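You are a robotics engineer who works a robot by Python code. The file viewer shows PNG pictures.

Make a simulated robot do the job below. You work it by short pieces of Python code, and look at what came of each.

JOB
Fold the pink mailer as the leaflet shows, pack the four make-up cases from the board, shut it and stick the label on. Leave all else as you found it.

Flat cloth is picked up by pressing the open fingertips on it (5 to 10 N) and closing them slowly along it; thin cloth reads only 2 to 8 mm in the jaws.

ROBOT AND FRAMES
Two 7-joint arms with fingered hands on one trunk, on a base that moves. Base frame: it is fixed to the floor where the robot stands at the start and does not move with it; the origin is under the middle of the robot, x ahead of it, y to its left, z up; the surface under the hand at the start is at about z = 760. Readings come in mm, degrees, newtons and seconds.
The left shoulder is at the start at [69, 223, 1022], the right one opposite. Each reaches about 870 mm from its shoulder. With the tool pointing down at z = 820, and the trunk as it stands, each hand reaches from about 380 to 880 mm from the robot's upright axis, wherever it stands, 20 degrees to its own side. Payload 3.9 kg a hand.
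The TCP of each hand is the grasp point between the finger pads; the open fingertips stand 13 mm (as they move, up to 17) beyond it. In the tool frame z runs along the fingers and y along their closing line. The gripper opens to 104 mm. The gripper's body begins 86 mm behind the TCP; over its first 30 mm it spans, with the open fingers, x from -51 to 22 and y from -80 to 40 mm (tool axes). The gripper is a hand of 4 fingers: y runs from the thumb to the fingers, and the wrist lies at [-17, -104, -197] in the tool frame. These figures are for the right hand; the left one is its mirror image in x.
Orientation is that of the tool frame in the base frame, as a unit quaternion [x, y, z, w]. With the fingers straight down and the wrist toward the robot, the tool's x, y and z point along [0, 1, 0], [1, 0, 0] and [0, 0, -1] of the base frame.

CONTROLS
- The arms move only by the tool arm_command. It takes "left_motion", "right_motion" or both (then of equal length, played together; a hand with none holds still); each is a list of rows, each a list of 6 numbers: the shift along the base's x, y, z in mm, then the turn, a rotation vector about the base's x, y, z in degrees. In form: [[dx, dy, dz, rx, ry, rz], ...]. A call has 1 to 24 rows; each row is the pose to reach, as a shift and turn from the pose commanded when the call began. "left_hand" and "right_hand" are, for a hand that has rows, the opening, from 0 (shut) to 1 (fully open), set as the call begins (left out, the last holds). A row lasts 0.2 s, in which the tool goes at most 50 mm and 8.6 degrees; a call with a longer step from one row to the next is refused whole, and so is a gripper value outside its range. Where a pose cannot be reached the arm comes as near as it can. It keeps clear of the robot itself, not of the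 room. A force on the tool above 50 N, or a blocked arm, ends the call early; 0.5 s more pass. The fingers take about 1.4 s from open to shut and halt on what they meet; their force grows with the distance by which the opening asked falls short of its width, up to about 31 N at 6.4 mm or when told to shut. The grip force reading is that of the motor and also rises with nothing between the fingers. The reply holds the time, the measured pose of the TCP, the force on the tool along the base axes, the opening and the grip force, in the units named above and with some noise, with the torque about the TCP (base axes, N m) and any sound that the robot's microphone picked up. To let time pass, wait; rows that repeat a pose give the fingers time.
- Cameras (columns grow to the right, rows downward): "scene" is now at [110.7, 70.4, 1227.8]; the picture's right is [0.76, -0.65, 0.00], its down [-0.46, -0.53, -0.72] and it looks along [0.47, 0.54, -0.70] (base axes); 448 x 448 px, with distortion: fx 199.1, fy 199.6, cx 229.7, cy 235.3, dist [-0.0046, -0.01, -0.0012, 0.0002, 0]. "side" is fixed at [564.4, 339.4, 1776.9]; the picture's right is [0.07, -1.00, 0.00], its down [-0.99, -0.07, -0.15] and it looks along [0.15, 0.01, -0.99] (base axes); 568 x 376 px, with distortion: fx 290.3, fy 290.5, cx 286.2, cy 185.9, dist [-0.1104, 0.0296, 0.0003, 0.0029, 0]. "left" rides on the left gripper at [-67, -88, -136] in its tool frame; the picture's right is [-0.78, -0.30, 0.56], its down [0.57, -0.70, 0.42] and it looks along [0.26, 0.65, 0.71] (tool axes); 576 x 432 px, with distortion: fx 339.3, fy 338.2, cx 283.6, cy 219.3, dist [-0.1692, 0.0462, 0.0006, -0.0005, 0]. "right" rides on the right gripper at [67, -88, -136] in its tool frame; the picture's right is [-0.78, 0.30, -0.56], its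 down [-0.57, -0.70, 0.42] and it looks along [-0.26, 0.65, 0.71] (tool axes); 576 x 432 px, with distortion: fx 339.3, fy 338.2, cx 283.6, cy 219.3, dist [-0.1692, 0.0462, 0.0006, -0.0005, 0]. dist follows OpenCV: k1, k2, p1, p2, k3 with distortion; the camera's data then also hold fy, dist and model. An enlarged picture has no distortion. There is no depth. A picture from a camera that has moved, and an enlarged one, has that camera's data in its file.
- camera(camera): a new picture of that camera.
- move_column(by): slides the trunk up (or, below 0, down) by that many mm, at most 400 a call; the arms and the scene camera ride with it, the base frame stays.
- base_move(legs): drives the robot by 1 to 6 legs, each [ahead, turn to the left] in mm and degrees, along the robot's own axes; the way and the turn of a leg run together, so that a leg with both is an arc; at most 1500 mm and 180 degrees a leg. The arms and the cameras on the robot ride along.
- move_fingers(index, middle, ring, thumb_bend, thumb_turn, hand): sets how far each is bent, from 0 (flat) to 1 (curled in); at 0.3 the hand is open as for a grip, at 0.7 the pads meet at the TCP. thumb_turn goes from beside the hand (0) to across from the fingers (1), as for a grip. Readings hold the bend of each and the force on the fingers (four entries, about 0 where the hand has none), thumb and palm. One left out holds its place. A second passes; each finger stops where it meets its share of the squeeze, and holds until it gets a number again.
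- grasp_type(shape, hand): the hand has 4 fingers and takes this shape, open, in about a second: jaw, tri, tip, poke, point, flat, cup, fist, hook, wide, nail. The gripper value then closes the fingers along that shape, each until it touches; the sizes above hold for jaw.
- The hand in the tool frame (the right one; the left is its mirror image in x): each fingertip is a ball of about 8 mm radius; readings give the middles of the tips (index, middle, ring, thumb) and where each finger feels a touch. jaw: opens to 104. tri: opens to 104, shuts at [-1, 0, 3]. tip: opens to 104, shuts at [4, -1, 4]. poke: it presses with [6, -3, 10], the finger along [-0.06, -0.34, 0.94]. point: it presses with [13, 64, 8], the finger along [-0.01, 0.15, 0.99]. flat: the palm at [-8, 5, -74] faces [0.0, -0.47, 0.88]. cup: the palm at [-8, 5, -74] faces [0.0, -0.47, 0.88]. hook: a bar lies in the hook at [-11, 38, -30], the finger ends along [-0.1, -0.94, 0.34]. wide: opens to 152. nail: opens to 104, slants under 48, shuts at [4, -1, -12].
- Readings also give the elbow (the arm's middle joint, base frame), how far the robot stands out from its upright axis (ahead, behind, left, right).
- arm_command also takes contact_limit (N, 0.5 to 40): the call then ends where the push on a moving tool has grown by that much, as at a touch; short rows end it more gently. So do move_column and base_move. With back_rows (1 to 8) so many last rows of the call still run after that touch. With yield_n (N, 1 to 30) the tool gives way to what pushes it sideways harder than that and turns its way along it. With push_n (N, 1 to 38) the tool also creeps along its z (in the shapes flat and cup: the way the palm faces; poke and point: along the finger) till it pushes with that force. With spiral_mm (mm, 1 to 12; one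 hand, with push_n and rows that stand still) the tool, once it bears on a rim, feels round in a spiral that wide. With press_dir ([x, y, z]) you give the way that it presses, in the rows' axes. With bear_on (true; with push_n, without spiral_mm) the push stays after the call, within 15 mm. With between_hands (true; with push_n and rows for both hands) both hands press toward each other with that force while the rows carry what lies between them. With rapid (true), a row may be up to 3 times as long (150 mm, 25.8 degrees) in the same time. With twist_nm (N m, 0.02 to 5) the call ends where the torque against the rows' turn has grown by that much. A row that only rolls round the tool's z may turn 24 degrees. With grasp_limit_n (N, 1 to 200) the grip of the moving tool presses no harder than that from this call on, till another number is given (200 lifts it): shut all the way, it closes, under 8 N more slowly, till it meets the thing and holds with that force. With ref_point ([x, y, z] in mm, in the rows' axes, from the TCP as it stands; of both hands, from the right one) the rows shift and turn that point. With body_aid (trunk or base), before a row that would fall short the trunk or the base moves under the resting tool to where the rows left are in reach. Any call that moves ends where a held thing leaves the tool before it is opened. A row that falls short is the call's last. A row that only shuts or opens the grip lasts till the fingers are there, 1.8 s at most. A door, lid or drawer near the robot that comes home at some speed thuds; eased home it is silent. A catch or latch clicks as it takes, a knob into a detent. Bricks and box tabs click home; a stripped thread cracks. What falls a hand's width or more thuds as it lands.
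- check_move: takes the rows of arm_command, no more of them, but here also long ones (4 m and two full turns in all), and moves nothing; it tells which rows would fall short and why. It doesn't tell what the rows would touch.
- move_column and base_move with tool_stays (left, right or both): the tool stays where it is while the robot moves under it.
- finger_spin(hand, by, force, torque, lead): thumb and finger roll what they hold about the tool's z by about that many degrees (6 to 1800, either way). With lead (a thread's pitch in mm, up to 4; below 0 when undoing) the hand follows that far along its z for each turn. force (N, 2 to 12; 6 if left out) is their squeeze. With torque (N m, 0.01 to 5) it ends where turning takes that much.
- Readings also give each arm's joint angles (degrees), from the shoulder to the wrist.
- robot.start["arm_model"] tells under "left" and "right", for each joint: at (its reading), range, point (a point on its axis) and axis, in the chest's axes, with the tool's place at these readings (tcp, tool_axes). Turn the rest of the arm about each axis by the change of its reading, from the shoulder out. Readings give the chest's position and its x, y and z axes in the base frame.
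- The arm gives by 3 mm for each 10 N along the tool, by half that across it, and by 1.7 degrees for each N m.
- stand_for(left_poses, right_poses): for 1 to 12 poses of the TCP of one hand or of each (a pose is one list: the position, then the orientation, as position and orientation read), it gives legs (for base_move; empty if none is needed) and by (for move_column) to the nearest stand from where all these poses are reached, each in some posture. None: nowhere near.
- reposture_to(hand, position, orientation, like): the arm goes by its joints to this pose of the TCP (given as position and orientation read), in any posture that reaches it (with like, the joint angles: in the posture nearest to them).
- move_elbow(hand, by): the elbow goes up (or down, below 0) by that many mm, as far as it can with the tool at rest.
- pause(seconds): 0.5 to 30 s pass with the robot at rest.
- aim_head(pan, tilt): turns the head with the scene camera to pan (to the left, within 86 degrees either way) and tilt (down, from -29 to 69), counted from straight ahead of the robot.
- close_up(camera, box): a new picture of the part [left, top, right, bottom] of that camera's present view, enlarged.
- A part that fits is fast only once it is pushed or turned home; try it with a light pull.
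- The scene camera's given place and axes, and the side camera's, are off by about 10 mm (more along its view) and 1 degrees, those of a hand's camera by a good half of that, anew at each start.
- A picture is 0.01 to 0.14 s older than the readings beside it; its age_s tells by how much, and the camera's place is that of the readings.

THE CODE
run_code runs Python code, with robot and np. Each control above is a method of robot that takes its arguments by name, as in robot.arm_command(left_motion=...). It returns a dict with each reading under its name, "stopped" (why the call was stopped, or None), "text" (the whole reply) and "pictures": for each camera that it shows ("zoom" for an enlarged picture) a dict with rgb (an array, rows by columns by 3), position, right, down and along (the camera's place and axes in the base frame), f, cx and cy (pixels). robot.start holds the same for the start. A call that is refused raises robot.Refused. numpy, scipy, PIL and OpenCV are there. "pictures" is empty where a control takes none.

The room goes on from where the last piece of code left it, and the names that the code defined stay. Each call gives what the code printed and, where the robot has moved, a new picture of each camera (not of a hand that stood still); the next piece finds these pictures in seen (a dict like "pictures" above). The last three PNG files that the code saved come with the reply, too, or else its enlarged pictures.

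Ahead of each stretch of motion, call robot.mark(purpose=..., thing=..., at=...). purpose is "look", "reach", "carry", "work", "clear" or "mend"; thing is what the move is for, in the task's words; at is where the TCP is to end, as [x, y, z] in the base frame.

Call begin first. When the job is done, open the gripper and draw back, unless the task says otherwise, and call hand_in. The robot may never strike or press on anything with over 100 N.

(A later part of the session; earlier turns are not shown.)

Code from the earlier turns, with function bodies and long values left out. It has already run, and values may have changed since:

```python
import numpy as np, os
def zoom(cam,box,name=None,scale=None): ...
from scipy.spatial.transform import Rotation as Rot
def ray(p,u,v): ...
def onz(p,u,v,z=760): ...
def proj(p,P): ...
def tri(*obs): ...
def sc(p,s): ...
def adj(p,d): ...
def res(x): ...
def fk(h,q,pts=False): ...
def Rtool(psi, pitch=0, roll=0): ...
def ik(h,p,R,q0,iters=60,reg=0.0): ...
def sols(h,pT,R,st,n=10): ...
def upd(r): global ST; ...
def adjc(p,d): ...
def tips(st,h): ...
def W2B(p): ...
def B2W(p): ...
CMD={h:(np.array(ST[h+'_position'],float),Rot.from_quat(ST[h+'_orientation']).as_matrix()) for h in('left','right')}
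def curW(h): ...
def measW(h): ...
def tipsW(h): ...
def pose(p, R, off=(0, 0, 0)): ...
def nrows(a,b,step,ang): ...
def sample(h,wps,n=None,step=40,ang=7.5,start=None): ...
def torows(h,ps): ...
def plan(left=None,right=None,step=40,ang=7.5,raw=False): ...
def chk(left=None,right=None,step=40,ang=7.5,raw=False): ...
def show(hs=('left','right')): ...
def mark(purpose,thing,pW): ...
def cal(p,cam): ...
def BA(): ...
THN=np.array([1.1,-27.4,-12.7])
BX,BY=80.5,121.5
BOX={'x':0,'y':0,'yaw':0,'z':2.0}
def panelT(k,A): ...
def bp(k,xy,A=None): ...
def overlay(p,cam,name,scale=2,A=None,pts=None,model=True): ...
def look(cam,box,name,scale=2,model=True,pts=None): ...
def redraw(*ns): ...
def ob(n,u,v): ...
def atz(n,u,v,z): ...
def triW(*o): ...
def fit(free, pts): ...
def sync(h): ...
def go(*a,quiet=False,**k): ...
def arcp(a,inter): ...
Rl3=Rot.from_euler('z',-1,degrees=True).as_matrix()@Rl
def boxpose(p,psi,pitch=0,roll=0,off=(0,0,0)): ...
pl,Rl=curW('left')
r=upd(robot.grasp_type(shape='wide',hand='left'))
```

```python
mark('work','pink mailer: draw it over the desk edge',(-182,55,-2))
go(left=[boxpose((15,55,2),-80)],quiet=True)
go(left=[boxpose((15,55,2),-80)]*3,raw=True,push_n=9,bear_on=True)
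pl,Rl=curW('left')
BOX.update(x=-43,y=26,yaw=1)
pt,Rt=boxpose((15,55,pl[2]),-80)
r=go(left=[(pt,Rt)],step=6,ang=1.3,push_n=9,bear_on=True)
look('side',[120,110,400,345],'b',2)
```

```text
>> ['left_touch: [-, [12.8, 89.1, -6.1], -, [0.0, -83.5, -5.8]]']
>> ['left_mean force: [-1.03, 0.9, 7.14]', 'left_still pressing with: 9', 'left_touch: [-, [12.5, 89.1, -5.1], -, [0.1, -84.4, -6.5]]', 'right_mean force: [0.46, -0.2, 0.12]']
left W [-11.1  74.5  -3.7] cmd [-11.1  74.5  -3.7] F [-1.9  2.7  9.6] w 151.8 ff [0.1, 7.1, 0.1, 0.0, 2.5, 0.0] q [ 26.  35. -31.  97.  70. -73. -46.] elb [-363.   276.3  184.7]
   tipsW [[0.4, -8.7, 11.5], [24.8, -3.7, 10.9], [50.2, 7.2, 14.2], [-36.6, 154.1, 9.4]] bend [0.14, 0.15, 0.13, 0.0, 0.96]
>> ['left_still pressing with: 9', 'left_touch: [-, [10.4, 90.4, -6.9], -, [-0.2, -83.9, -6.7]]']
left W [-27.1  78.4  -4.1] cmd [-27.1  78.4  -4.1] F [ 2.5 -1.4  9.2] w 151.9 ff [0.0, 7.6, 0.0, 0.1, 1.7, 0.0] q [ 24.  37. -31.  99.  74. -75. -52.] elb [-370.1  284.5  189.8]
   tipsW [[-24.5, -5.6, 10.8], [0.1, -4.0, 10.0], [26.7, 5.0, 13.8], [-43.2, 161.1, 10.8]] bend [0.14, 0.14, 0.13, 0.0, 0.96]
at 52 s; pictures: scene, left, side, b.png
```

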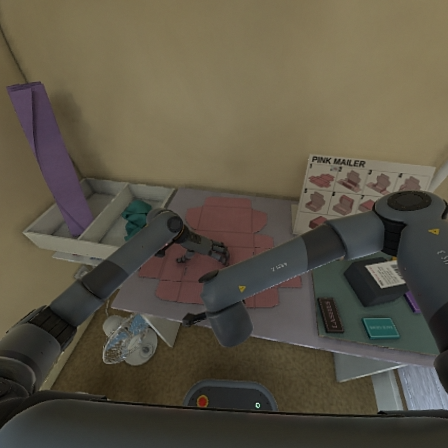

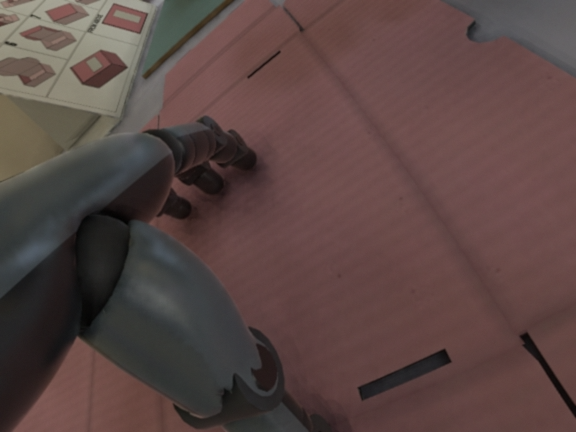

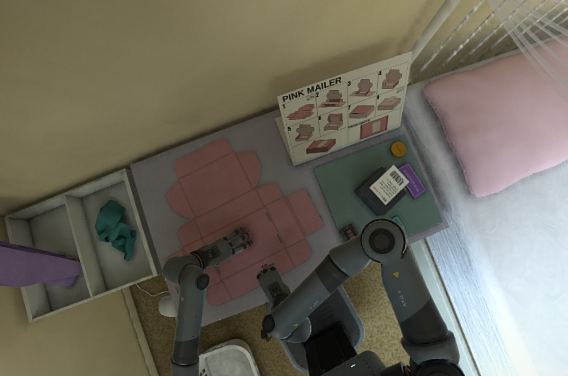

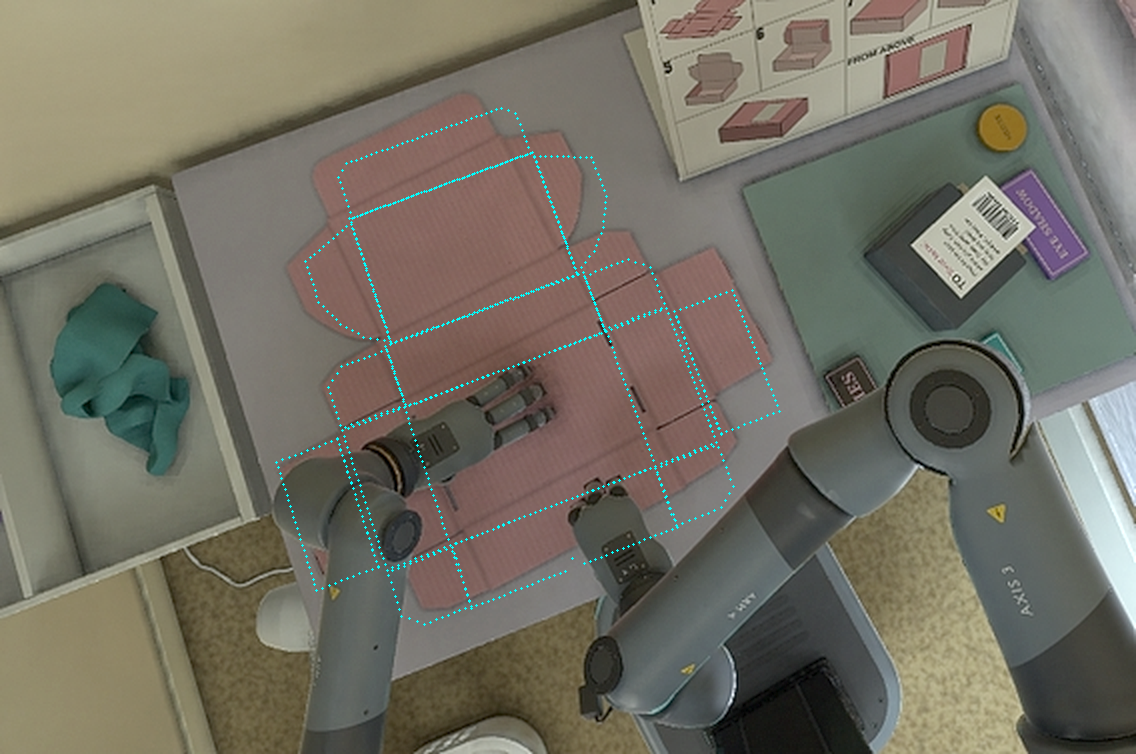

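```python
BOX.update(x=-17.2,y=17.0,yaw=7.3)
NE={'right':np.array([10,20.5,-4.4]),'left':np.array([-10,20.5,-4.4])}
sync('left');sync('right');pl,Rl=curW('left')
Lh=boxpose((84,238,22),-12,-3,0,NE['left']);Rh=boxpose((84,-238,22),0,-3,0,NE['right'])
mark('mend','pink mailer: hook the wings to draw it in',Lh[0])
go(left=[(pl+[0,0,35],Rl)],quiet=True)
upd(robot.grasp_type(shape='nail',hand='left'));upd(robot.grasp_type(shape='nail',hand='right'))
chk(left=[(Lh[0]+[0,0,15],Lh[1]),Lh],right=[(Rh[0]+[0,0,25],Rh[1]),Rh])
r=go(left=[(Lh[0]+[0,0,15],Lh[1]),Lh],right=[(Rh[0]+[0,0,25],Rh[1]),Rh],left_hand=0.36,right_hand=0.36)
print(r['left_fingertips'],r['right_fingertips'])
look('side',[120,110,400,345],'b',2);look('left',None,'a');look('right',None,'c')
```

```text
11 rows: every row is in reach
left fingertips at the last pose, as now bent (base frame): [[487.0, 733.0, 767.0], [425.0, 737.0, 819.0], [416.0, 754.0, 828.0], [371.0, 707.0, 777.0]]
right fingertips at the last pose, as now bent (base frame): [[726.0, 331.0, 774.0], [687.0, 282.0, 826.0], [694.0, 264.0, 833.0], [631.0, 262.0, 782.0]]
left W [ 13.5 278.   13.4] cmd [ 16.1 275.4  18.7] F [ 0.1 -0.2 -0.3] w 37.1 ff [0.1, 0.0, 0.0, 0.0, 0.0, 0.1] q [ 14.  41. -16.  99.  40. -66.   9.] elb [-423.5  302.2  183.3]
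   tipsW [[38.9, 266.7, 24.6], [13.8, 289.8, 59.0], [12.8, 309.4, 68.0], [-12.8, 278.8, 28.6]] bend [0.66, 0.93, 0.95, 0.46, 1.0]
right W [  76.5 -220.6   20.8] cmd [  77.1 -220.9   18.7] F [-1.2  0.2 -0.4] w 37.0 ff [0.0, 0.0, 0.0, 0.0, 0.1, 0.0] q [  83.   64. -105.   96. -124.   40. -107.] elb [-156.4 -476.6  430.6]
   tipsW [[100.6, -206.9, 32.1], [76.1, -231.5, 67.2], [77.0, -250.6, 74.0], [49.9, -223.9, 34.8]] bend [0.67, 0.93, 0.95, 0.46, 1.0]
[[-9.1, 25.5, -12.8], [11.3, -3.8, -45.6], [30.6, -7.2, -54.6], [-1.7, -27.2, -13.4]] [[10.4, 25.1, -12.6], [-11.0, -4.0, -46.2], [-30.1, -6.0, -52.8], [0.1, -27.4, -12.7]]
at 59 s; pictures: scene, right, left, side, b.png, a.png, c.png
```

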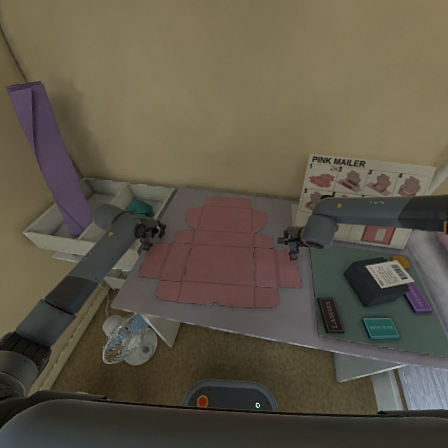

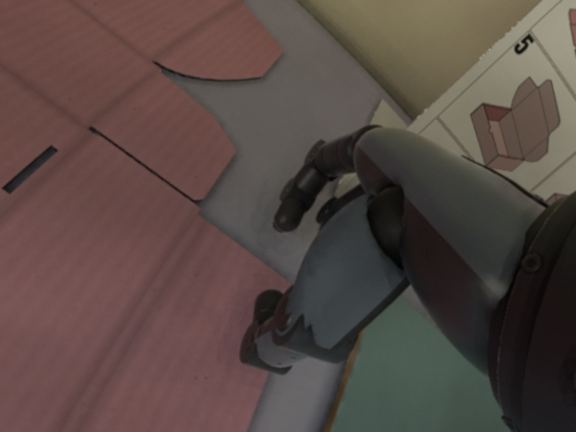

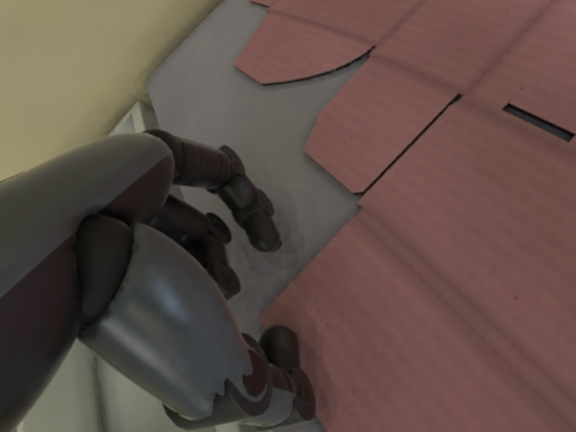

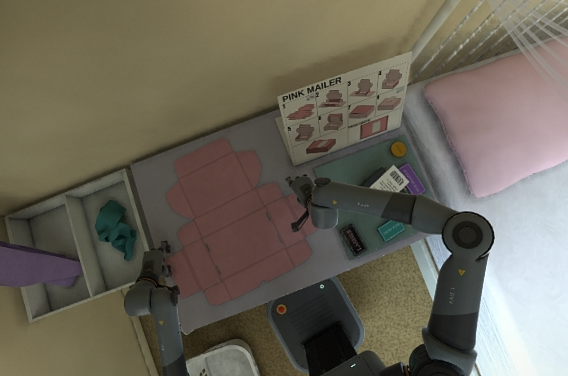

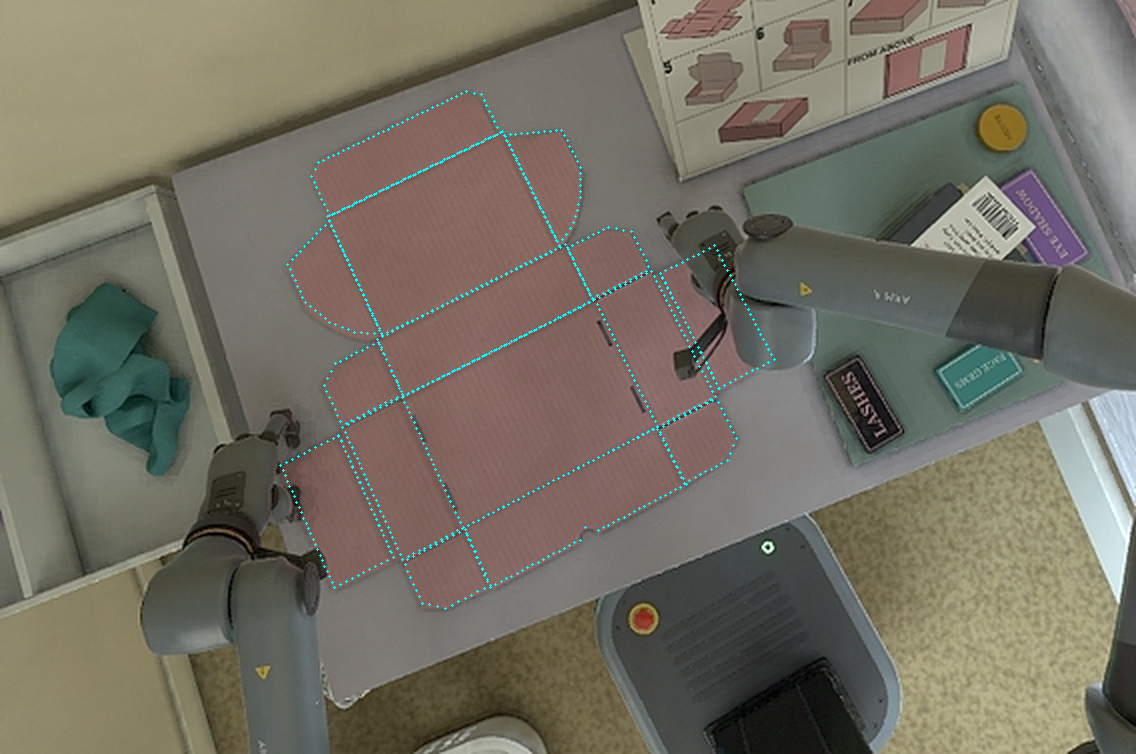

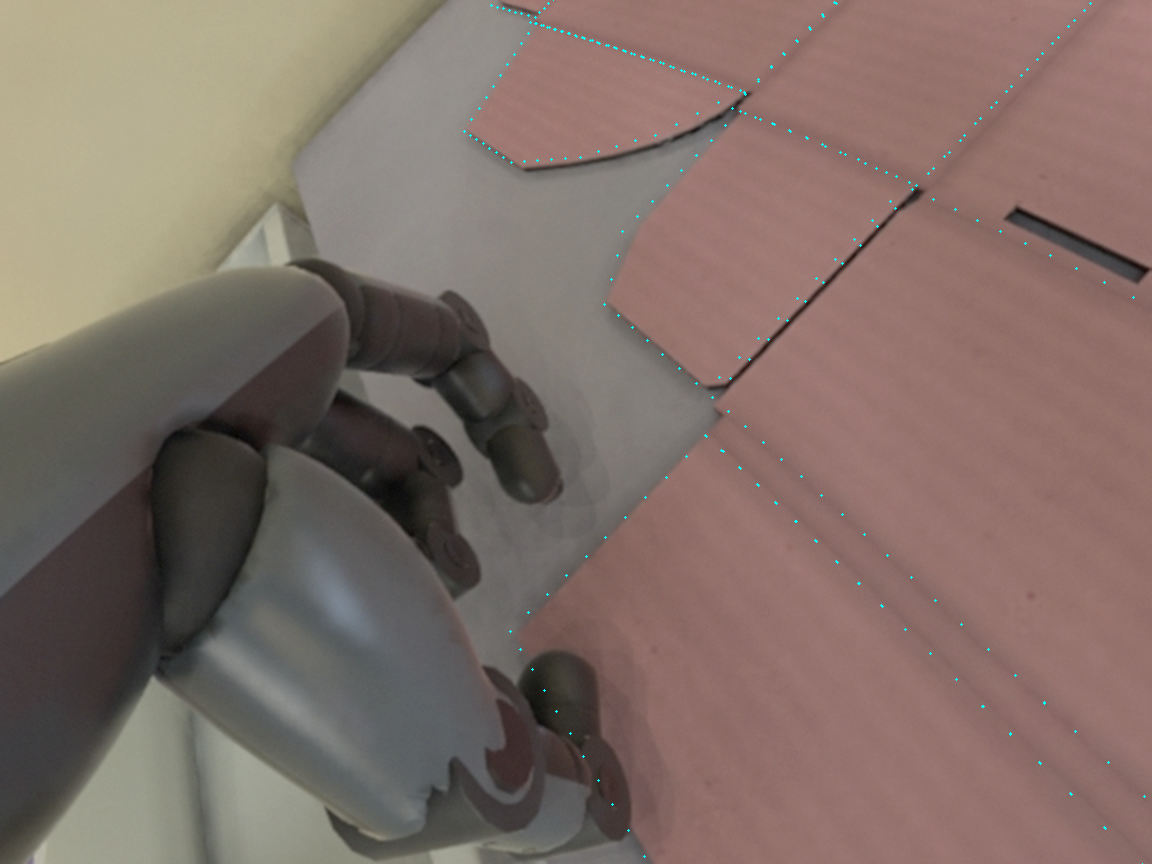

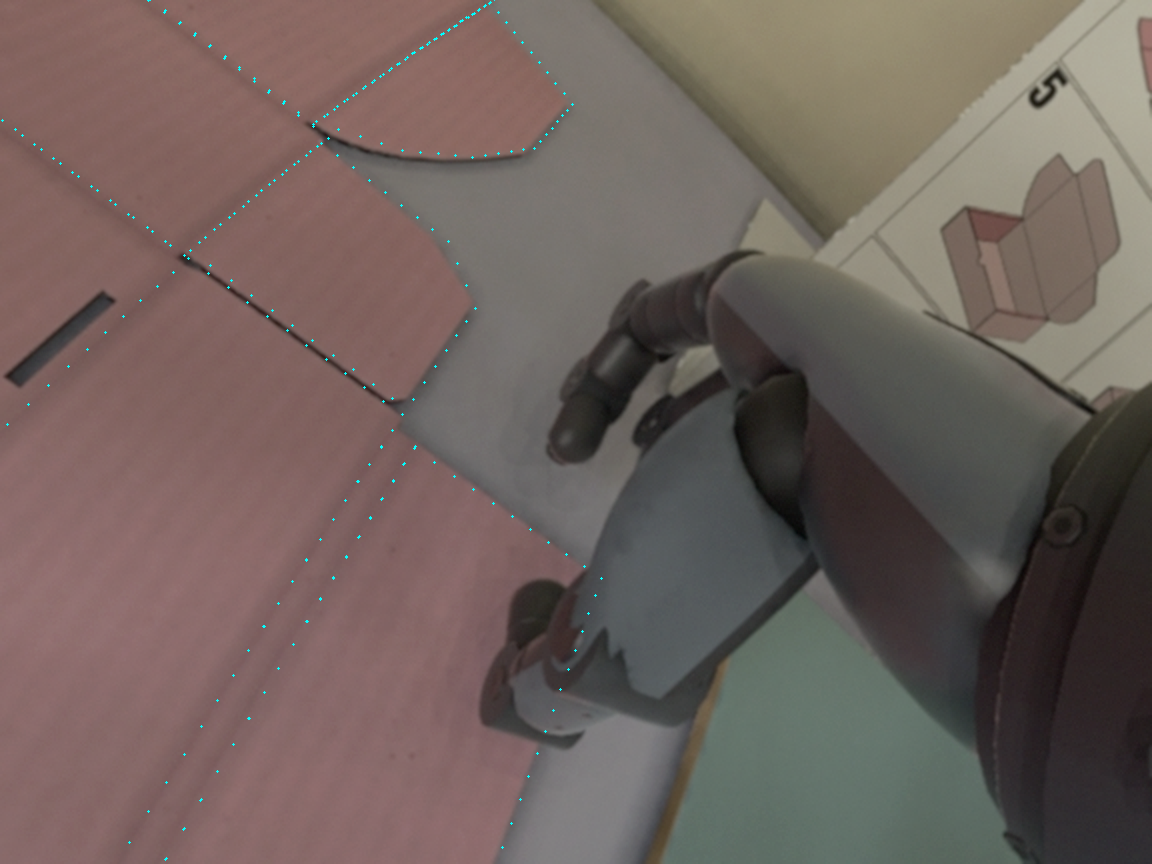

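```python
_go2=go
def go(*a,quiet=False,**k):
    r=_go2(*a,quiet=True,**k)
    hs=[h for h in('left','right') if k.get(h) is not None]
    if not quiet: show(hs)
    for h in hs:
        if (h+'_touch') not in r and np.linalg.norm(r[h+'_contact_force'])<2.5 and np.linalg.norm(CMD[h][0]-np.array(r[h+'_position']))>1.8: sync(h)
    return r
sync('left');sync('right')
def hooks(dx,z): return boxpose((73.5+dx,234,z),-12,-3,0,NE['left']),boxpose((73.5+dx,-236,z),0,-3,0,NE['right'])
Lh,Rh=hooks(9,3)
mark('work','pink mailer: draw it over the desk edge',Lh[0]+[-160,-10,0])
go(left=[Lh],right=[Rh],quiet=True)
r=go(left=[Lh]*3,right=[Rh]*3,raw=True,push_n=2.5)
print([k for k in r if 'touch' in k])
```

```text
>> ['left_mean force: [-0.21, 0.44, 0.41]', 'left_touch: [[-13.1, 21.6, -3.4], -, -, [-6.0, -22.4, -4.5]]', 'right_mean force: [-0.04, 0.06, 0.23]', 'right_touch: [[10.9, 22.1, -4.2], -, -, [6.5, -22.3, -4.9]]']
left W [ 15.1 272.3  -2.9] cmd [ 15.1 272.3  -2.9] F [ 0.4 -0.5  1.8] w 37.4 ff [0.8, 0.0, 0.1, 0.1, 0.3, 0.0] q [ 13.  40. -18.  98.  36. -63.  10.] elb [-427.5  297.7  175.8]
   tipsW [[40.4, 261.1, 8.6], [14.5, 283.5, 42.9], [13.1, 303.0, 52.1], [-11.5, 272.6, 11.9]] bend [0.67, 0.93, 0.95, 0.46, 1.0]
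right W [  73.7 -217.3   -3. ] cmd [  73.7 -217.3   -3. ] F [-0.2 -0.1  2.3] w 37.1 ff [1.2, 0.0, 0.0, 0.0, 1.1, 0.1] q [  80.   62. -105.   94. -126.   39. -105.] elb [-154.  -473.2  417. ]
   tipsW [[97.9, -203.6, 8.1], [73.9, -228.4, 43.4], [74.8, -247.5, 50.1], [47.3, -220.6, 11.3]] bend [0.67, 0.93, 0.95, 0.46, 1.0]
['left_touch', 'right_touch']
at 61 s; pictures: scene, right, left, side
```

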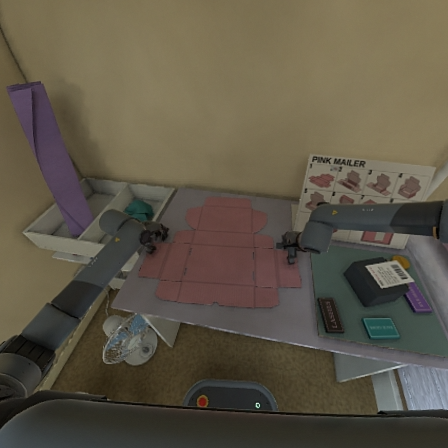

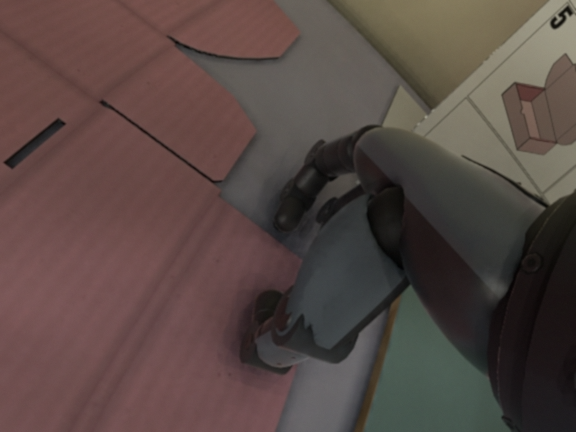

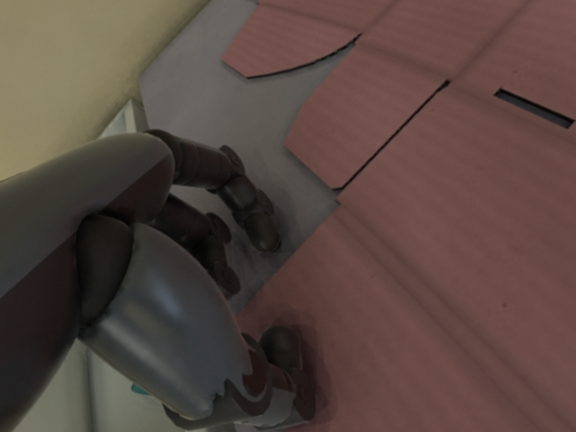

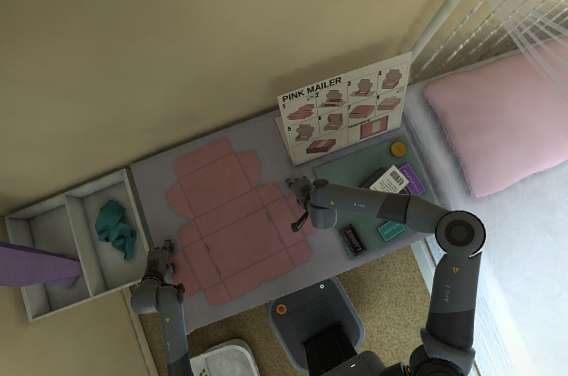

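```python
def hooksrel(dx):
    L,Rr=hooks(dx,0)
    return (np.r_[L[0][:2],curW('left')[0][2]],L[1]),(np.r_[Rr[0][:2],curW('right')[0][2]],Rr[1])
b0=np.array([BOX['x'],BOX['y'],BOX['yaw']]);b1=np.array([-60,14,1.5])
Ls=[];Rs=[]
for dx in(5,1): 
    a,b=hooksrel(dx);Ls.append(a);Rs.append(b)
for t in(0.05,0.15,0.3,0.45,0.6,0.75,0.9,1):
    BOX.update(zip(('x','y','yaw'),b0+(b1-b0)*t));a,b=hooksrel(0);Ls.append(a);Rs.append(b)
r=go(left=Ls,right=Rs,raw=True,push_n=2.5)
look('side',[120,110,400,345],'b',2)
```

```text
>> ['left_touch: [[-12.4, 14.3, -5.3], -, -, -]', 'right_touch: [[10.5, 20.6, -5.9], -, -, [4.7, -22.4, -3.5]]']
left W [-12.5 263.3  -2.6] cmd [-12.5 263.3  -2.6] F [ 0.4 -1.1 -0.1] w 32.8 ff [0.3, 0.0, 0.0, 0.1, 0.1, 0.0] q [  9.  42. -17. 103.  41. -63.   5.] elb [-452.6  306.2  180.3]
   tipsW [[6.9, 250.5, 10.4], [-12.5, 274.2, 47.2], [-10.4, 293.8, 54.9], [-32.8, 266.2, 12.6]] bend [0.72, 0.95, 0.97, 0.5, 1.0]
right W [  -1.  -231.6   -1.9] cmd [  -1.  -231.6   -1.9] F [ 0.4 -0.5  2.9] w 38.2 ff [1.1, 0.0, 0.0, 0.0, 1.3, 0.1] q [  78.   69. -103.  112. -139.   51.  -87.] elb [-175.2 -503.8  421.9]
   tipsW [[24.5, -221.1, 8.9], [-2.5, -242.8, 44.4], [-3.7, -262.0, 51.0], [-28.6, -232.6, 12.0]] bend [0.66, 0.93, 0.95, 0.45, 1.0]
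at 63 s; pictures: scene, right, left, side, b.png
```

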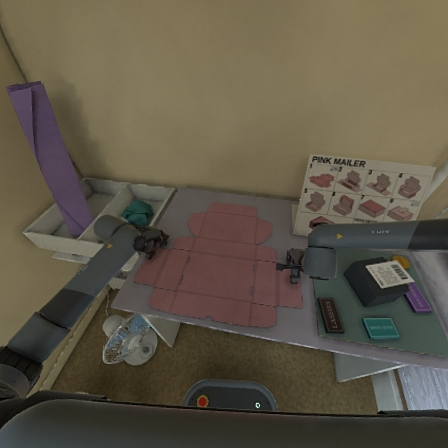

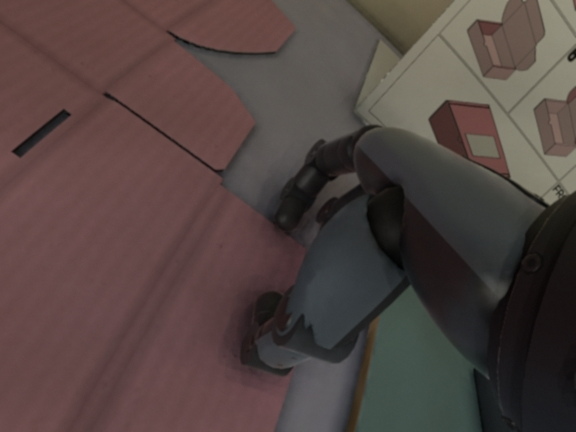

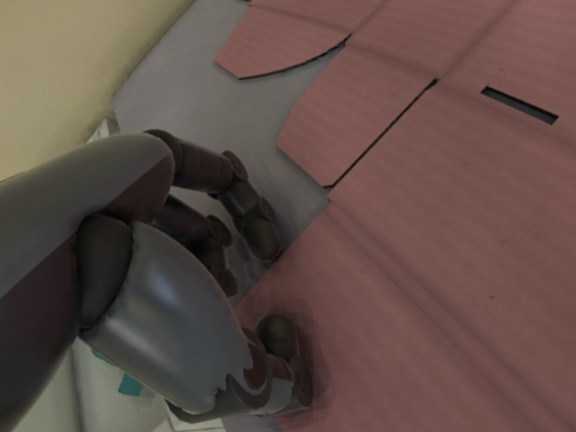

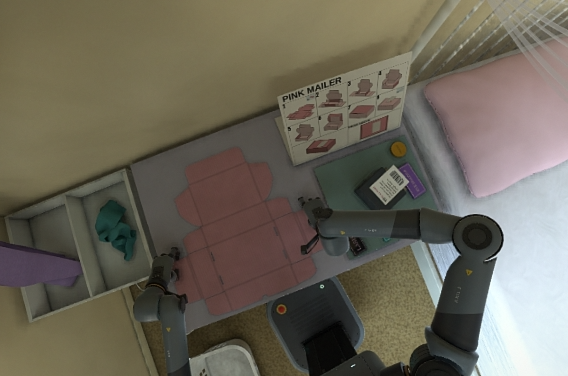

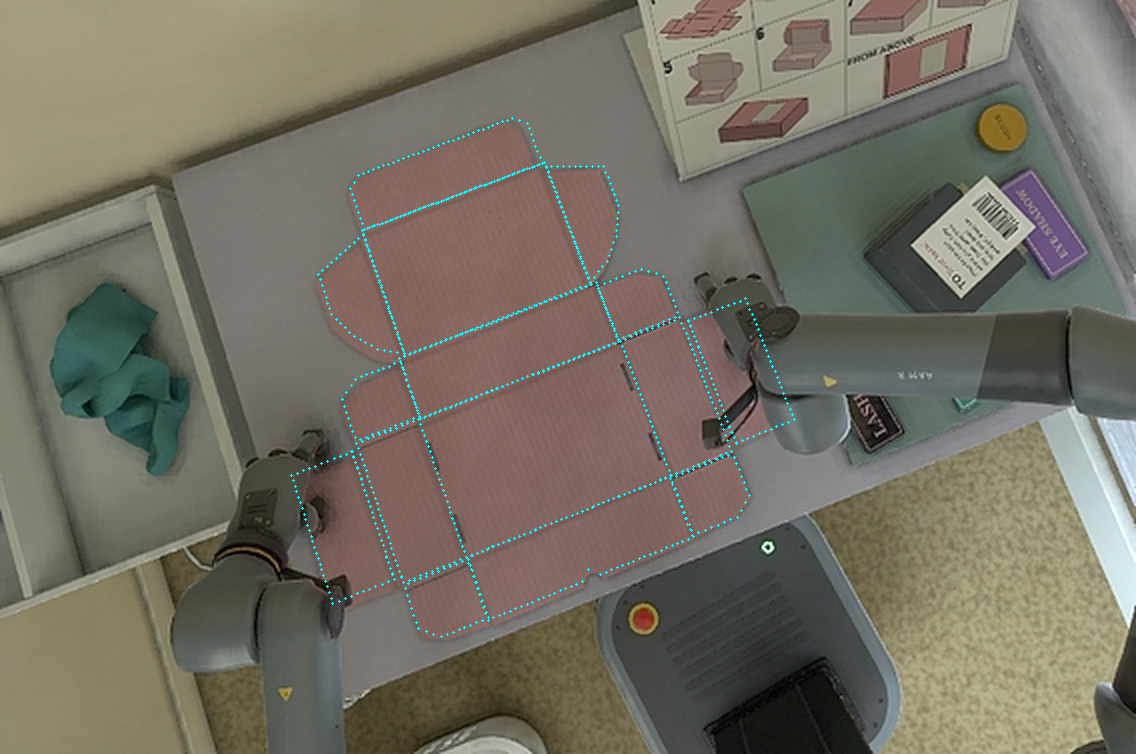

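```python
pl,Rl=curW('left');pr,Rr=curW('right')
ds=[4,12,24,38,52,66,80,94,108,120,129,134]
Ls=[(pl+[-d+d*0.03,-0.02*d,0],Rl) for d in ds];Rs=[(pr+[-d,-0.02*d,0],Rr) for d in ds]
chk(left=Ls,right=Rs,raw=True)
r=go(left=Ls,right=Rs,raw=True,push_n=2.5)
BOX.update(x=-196,y=11,yaw=1)
look('side',[120,130,400,365],'b',2);look('scene',[110,200,340,380],'c',2.3)
```

```text
12 rows: every row is in reach
left fingertips at the last pose, as now bent (base frame): [[316.0, 644.0, 770.0], [290.0, 659.0, 806.0], [284.0, 677.0, 814.0], [274.0, 643.0, 772.0]]
right fingertips at the last pose, as now bent (base frame): [[515.0, 217.0, 768.0], [498.0, 186.0, 804.0], [503.0, 167.0, 812.0], [470.0, 185.0, 772.0]]
>> ['left_touch: [-, -, -, [-6.0, -22.1, -5.0]]', 'right_touch: [[10.6, 22.1, -6.4], -, -, [6.1, -23.4, -5.0]]']
left W [-141.8  260.7   -3.2] cmd [-141.8  260.7   -3.2] F [0.4 0.6 2. ] w 38.9 ff [0.2, 0.0, 0.0, 0.1, 1.4, 0.0] q [-18.  47.  -7. 126.  39. -60.   6.] elb [-579.6  307.3  198. ]
   tipsW [[-116.9, 246.5, 7.1], [-140.7, 271.9, 42.8], [-140.6, 291.3, 51.8], [-168.9, 266.0, 11.6]] bend [0.67, 0.93, 0.95, 0.45, 1.0]
right W [-133.9 -234.5   -3.1] cmd [-133.9 -234.5   -3.1] F [1.1 0.6 2.3] w 38.1 ff [2.3, 0.1, 0.0, 0.1, 1.4, 0.0] q [  72.   73. -104.  136. -155.   66.  -72.] elb [-195.3 -528.7  408.8]
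   tipsW [[-108.4, -224.0, 7.8], [-135.6, -245.8, 43.2], [-136.8, -265.0, 49.8], [-160.9, -234.5, 10.5]] bend [0.66, 0.93, 0.95, 0.46, 1.0]
at 66 s; pictures: scene, right, left, side, b.png, c.png
```

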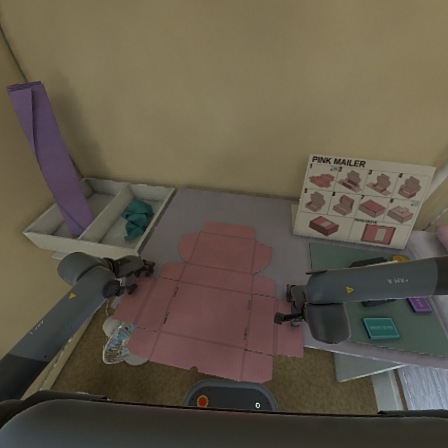

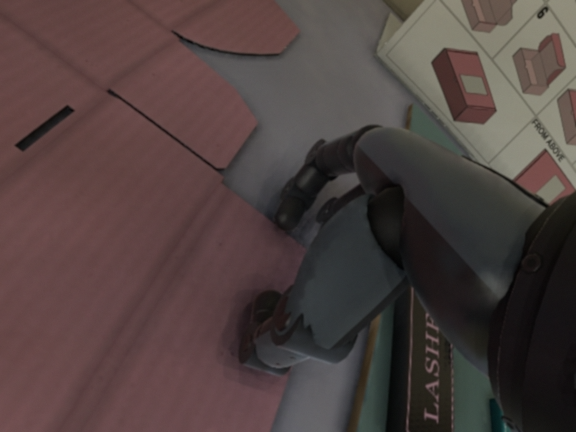

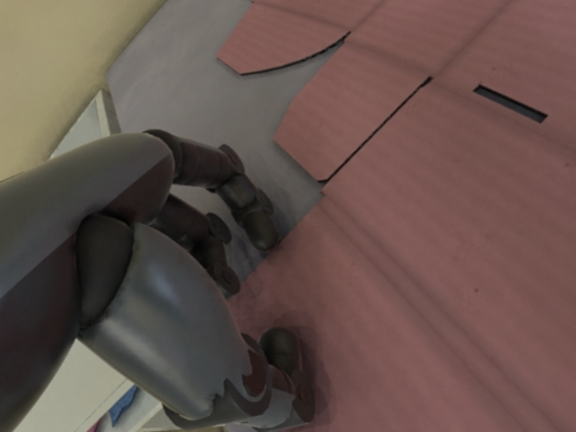

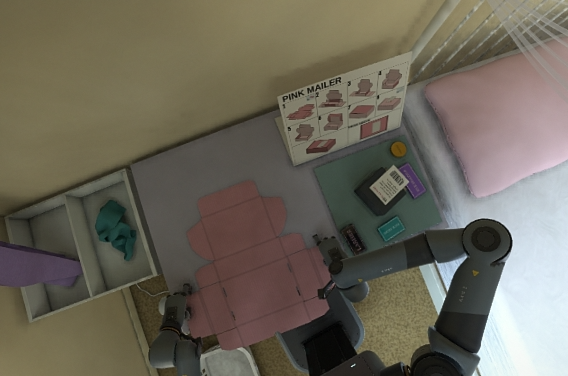

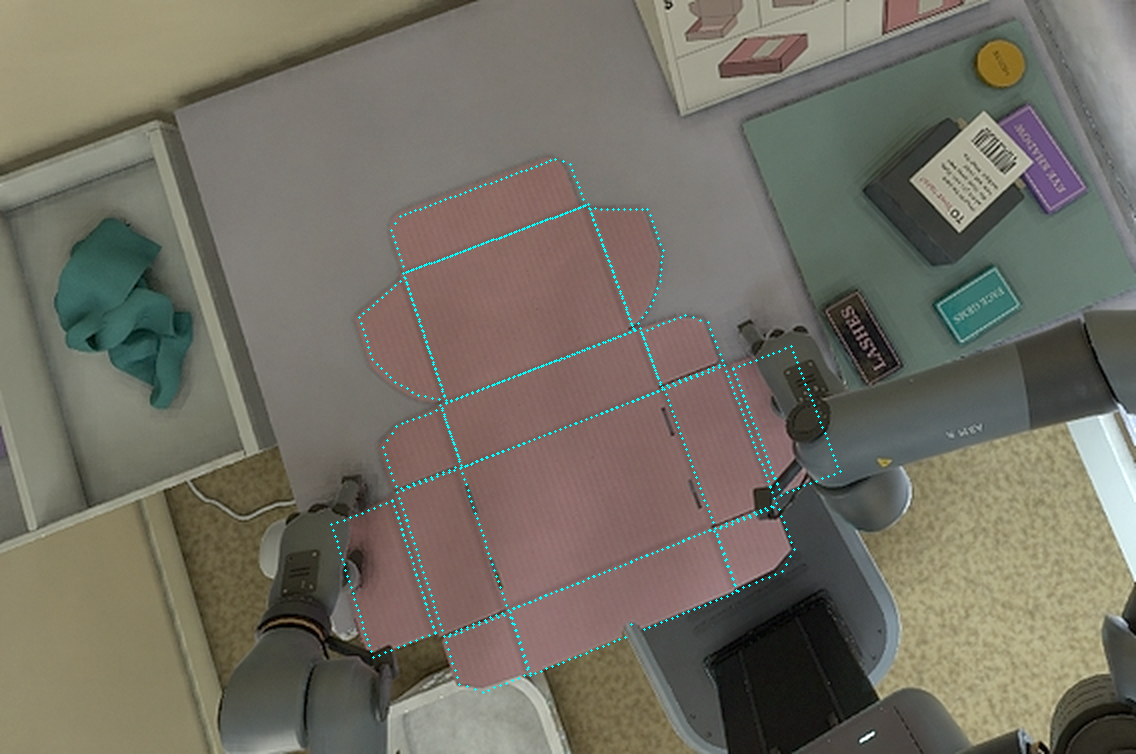

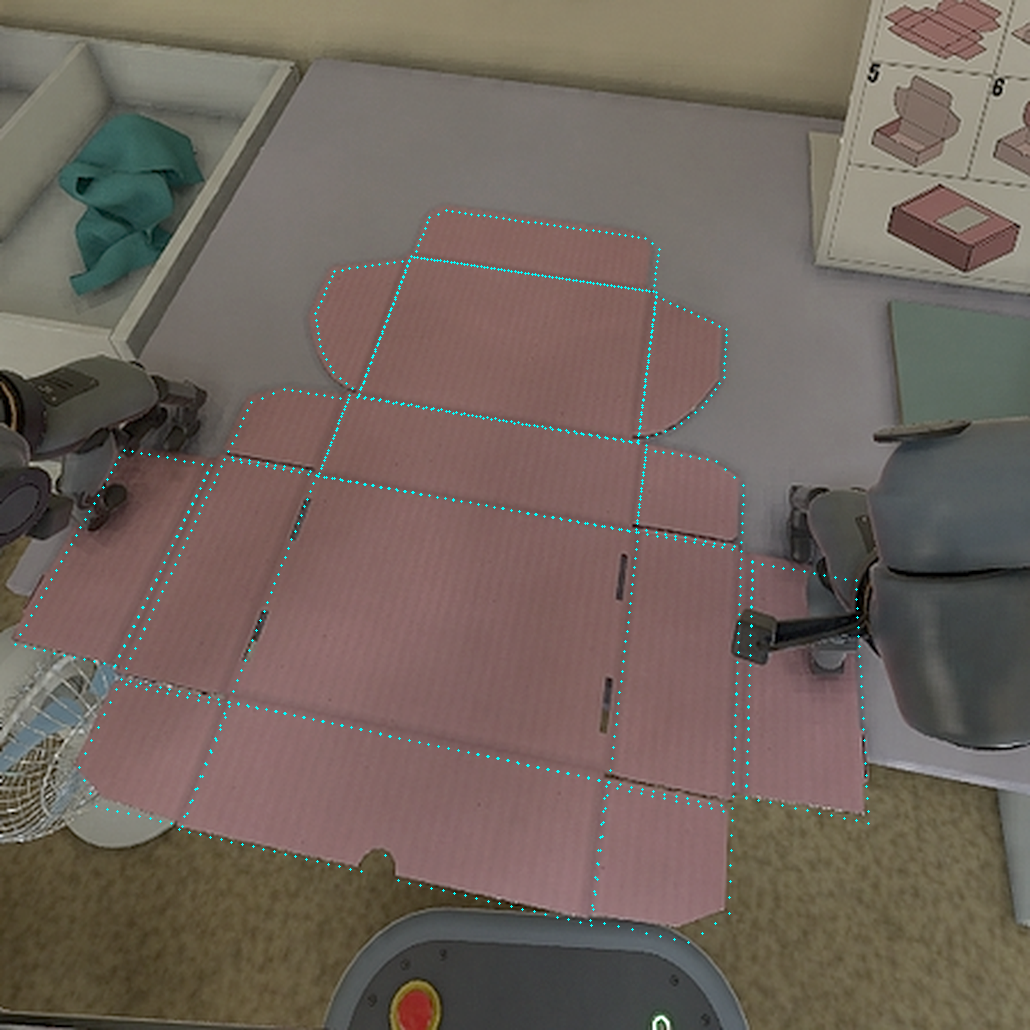

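```python
pl,Rl=curW('left');pr,Rr=curW('right')
mark('clear','pink mailer',pr+[-150,-25,60])
go(left=[(pl+[6,0,10],Rl),(pl+[40,-40,55],Rl)],right=[(pr+[6,0,10],Rr),(pr+[20,30,70],Rr)],quiet=True)
r=upd(robot.base_move(legs=[[-160,0]]));print(r['stopped'],r['robot x, y, heading'],B2W(r['chest position']))
sync('left');sync('right')
r=upd(robot.grasp_type(shape='flat',hand='right'));print(r['right_fingertips'],r['right_bend'])
show()
look('scene',[110,170,340,350],'c',2.3);look('side',[120,130,400,365],'b',2)
```

```text
None [-40.2, 60.2, 31.9] [-682.6 -144.4  391. ]
[[16.1, 93.4, -22.2], [-11.3, 99.1, -13.3], [-38.3, 91.6, -18.9], [47.4, 51.0, -43.7]] [0.02, 0.05, 0.04, 0.35, 0.07]
left W [-258.4  194.2   52.7] cmd [-257.9  194.2   52.3] F [-0.3 -0.4 -0.2] w 37.9 ff [0.0, 0.1, 0.0, 0.0, 0.0, 0.0] q [ -7.  47. -11. 129.  38. -70.  14.] elb [-688.7  292.4  192.8]
   tipsW [[-233.9, 179.8, 61.9], [-257.4, 205.3, 98.7], [-257.2, 224.8, 107.6], [-285.6, 199.6, 67.4]] bend [0.66, 0.93, 0.95, 0.45, 1.0]
right W [-272.  -228.7   68. ] cmd [-271.5 -228.6   67.6] F [ 0.6  0.1 -0.8] w 95.9 ff [0.0, 0.0, 0.0, 0.1, 0.0, 0.0] q [  80.   75.  -97.  138. -139.   69.  -78.] elb [-351.2 -547.3  444.7]
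   tipsW [[-178.1, -210.3, 85.9], [-172.1, -237.5, 76.7], [-178.7, -264.7, 82.6], [-220.3, -180.1, 109.4]] bend [0.02, 0.05, 0.04, 0.35, 0.07]
at 70 s; pictures: scene, right, left, side, c.png, b.png
```

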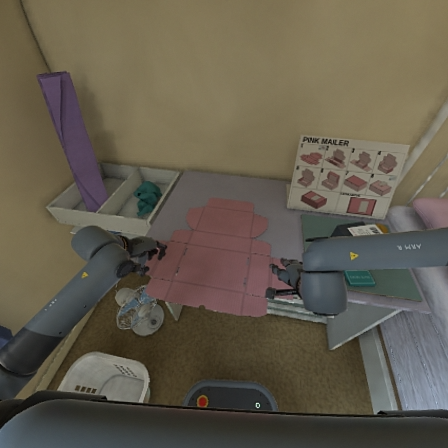

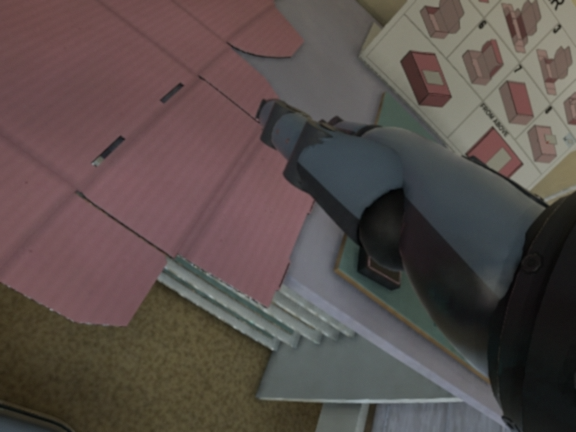

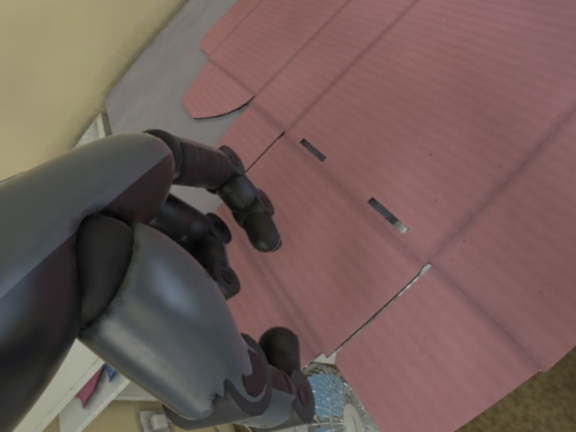

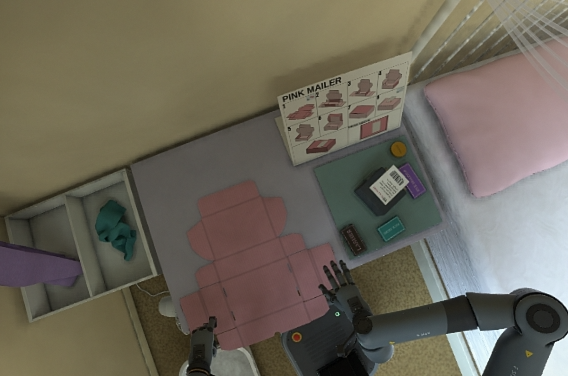

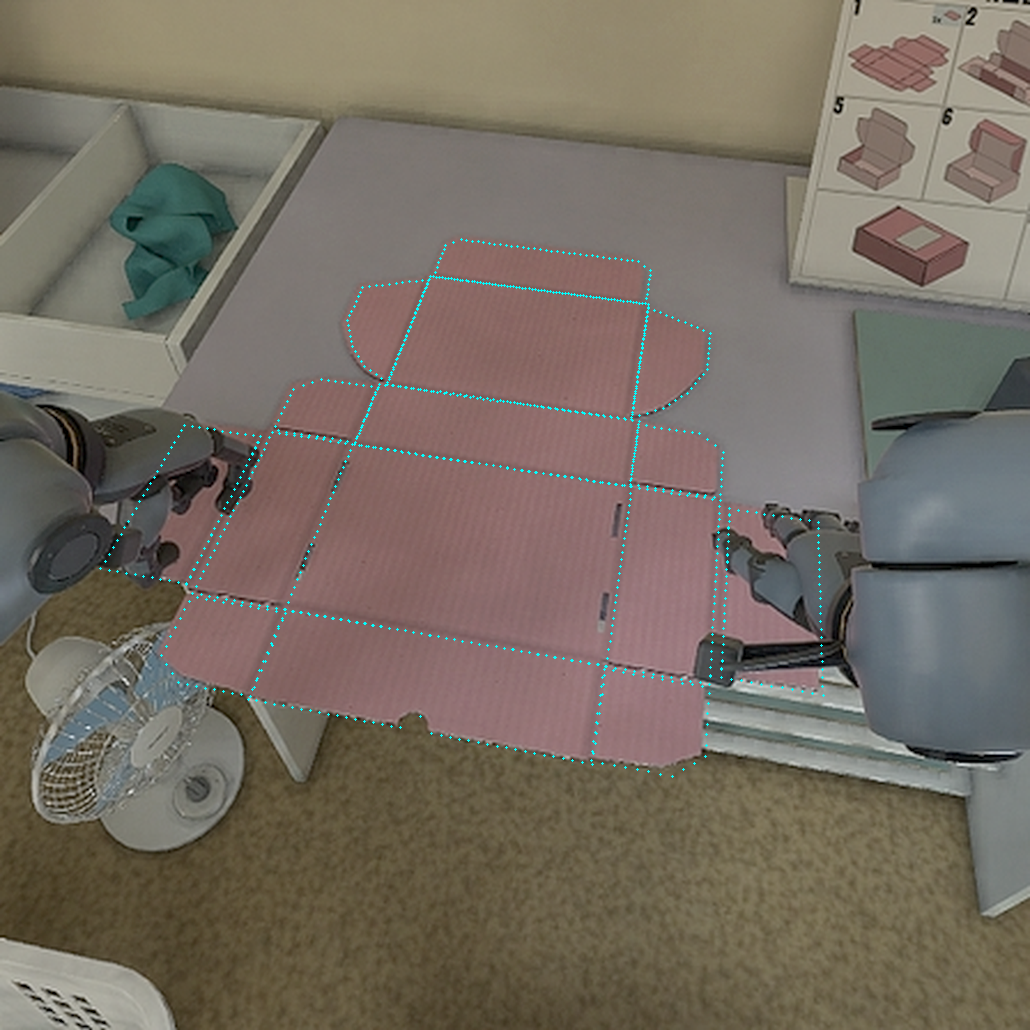

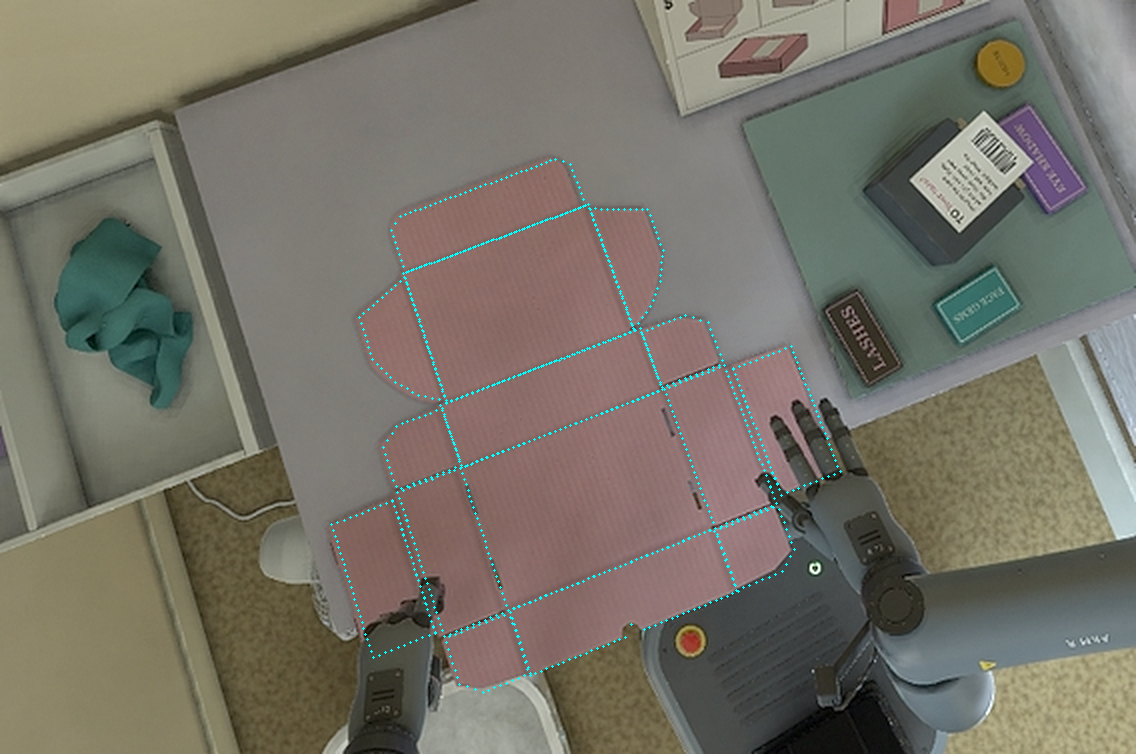

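```python
BOX.update(x=-195.5,y=12,yaw=1.2,front=0)
FT={'right':dict(i=np.array([16,93.4,-22.2]),m=np.array([-11.3,99.1,-13.3]),r=np.array([-38.3,91.6,-18.9]))}
FT['left']={k:v*[-1,1,1] for k,v in FT['right'].items()}
RG=FT['right']['r']
Lp=boxpose((15,60,22),-80,0.5)
Rw=[boxpose((-120,-140,55),30,5,0,RG),boxpose((-178,-80,25),45,8,0,RG),boxpose((-172,-65,-22),45,8,0,RG)]
chk(left=[Lp],right=Rw)
mark('reach','pink mailer: front wall',Rw[-1][0])
r=go(left=[(Lp[0]+[0,0,25],Lp[1]),Lp],right=Rw,left_hand=1.0,step=30)
r=go(left=[boxpose((15,60,16),-80,0.5)]*3,raw=True,push_n=9,bear_on=True)
```

```text
10 rows: right hand would fall short: row 6, 7, 8, 9, 10 (row 6: the arm would meet the robot's body; short by 12.0 mm and 2.0 degrees; another posture of the arm reaches the last pose; with body_aid the robot looks for a place from which the rows are in reach)
left fingertips at the last pose, as now bent (base frame): [[336.0, 433.0, 793.0], [337.0, 470.0, 827.0], [350.0, 483.0, 835.0], [314.0, 483.0, 794.0]]
right fingertips at the last pose, as now bent (base frame): [[162.0, 288.0, 741.0], [189.0, 285.0, 733.0], [212.0, 269.0, 738.0], [116.0, 257.0, 757.0]]
FELL SHORT left [ 40.9 -28.9 -24.9]
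FELL SHORT right [-65.4  30.3 -82.3]
>> ["right hand out of reach, approached as far as the arm can: row 6 (row 6: the arm would meet the robot's body; short by 9.0 mm and 2.0 degrees)"]
left W [-207.9  115.    46.9] cmd [-207.9  115.    46.9] F [ 0.5 -1.1  0. ] w 95.3 ff [0.0, 0.1, 0.1, 0.0, 0.0, 0.0] q [ 14.  48. -22. 115.  68. -70. -27.] elb [-590.9  303.1  205.9]
   tipsW [[-185.5, 61.0, 43.3], [-200.3, 124.2, 92.7], [-186.8, 138.3, 101.4], [-242.4, 164.4, 46.6]] bend [0.3, 0.93, 0.95, 0.37, 0.98]
right W [-406.5 -147.3   28.8] cmd [-406.5 -147.3   28.8] F [-0.8  0.  -0.1] w 95.9 ff [0.0, 0.1, 0.0, 0.1, 0.0, 0.1] q [ 110.   18. -124.  144. -155.   78.  -33.] elb [-293.7 -257.   489.4]
   tipsW [[-335.4, -85.7, 60.9], [-311.1, -103.0, 56.6], [-305.5, -133.0, 60.7], [-382.9, -85.6, 81.1]] bend [0.0, 0.0, 0.0, 0.7, 0.0]
Traceback (most recent call last):
  File "code42", line 11, in <module>
    r=go(left=[boxpose((15,60,16),-80,0.5)]*3,raw=True,push_n=9,bear_on=True)
  File "code38", line 4, in go
    r=_go2(*a,quiet=True,**k)
  File "code24", line 7, in go
    with contextlib.redirect_stdout(f): r=_go(*a,quiet=True,**k)
                                          ~~~^^^^^^^^^^^^^^^^^^^
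  File "code14", line 45, in go
    r=upd(robot.arm_command(**a,**kw))
          ~~~~~~~~~~~~~~~~~^^^^^^^^^^
Refused: row 1 steps farther than a row can; nothing moved
at 73 s; pictures: scene, right, left, side
```

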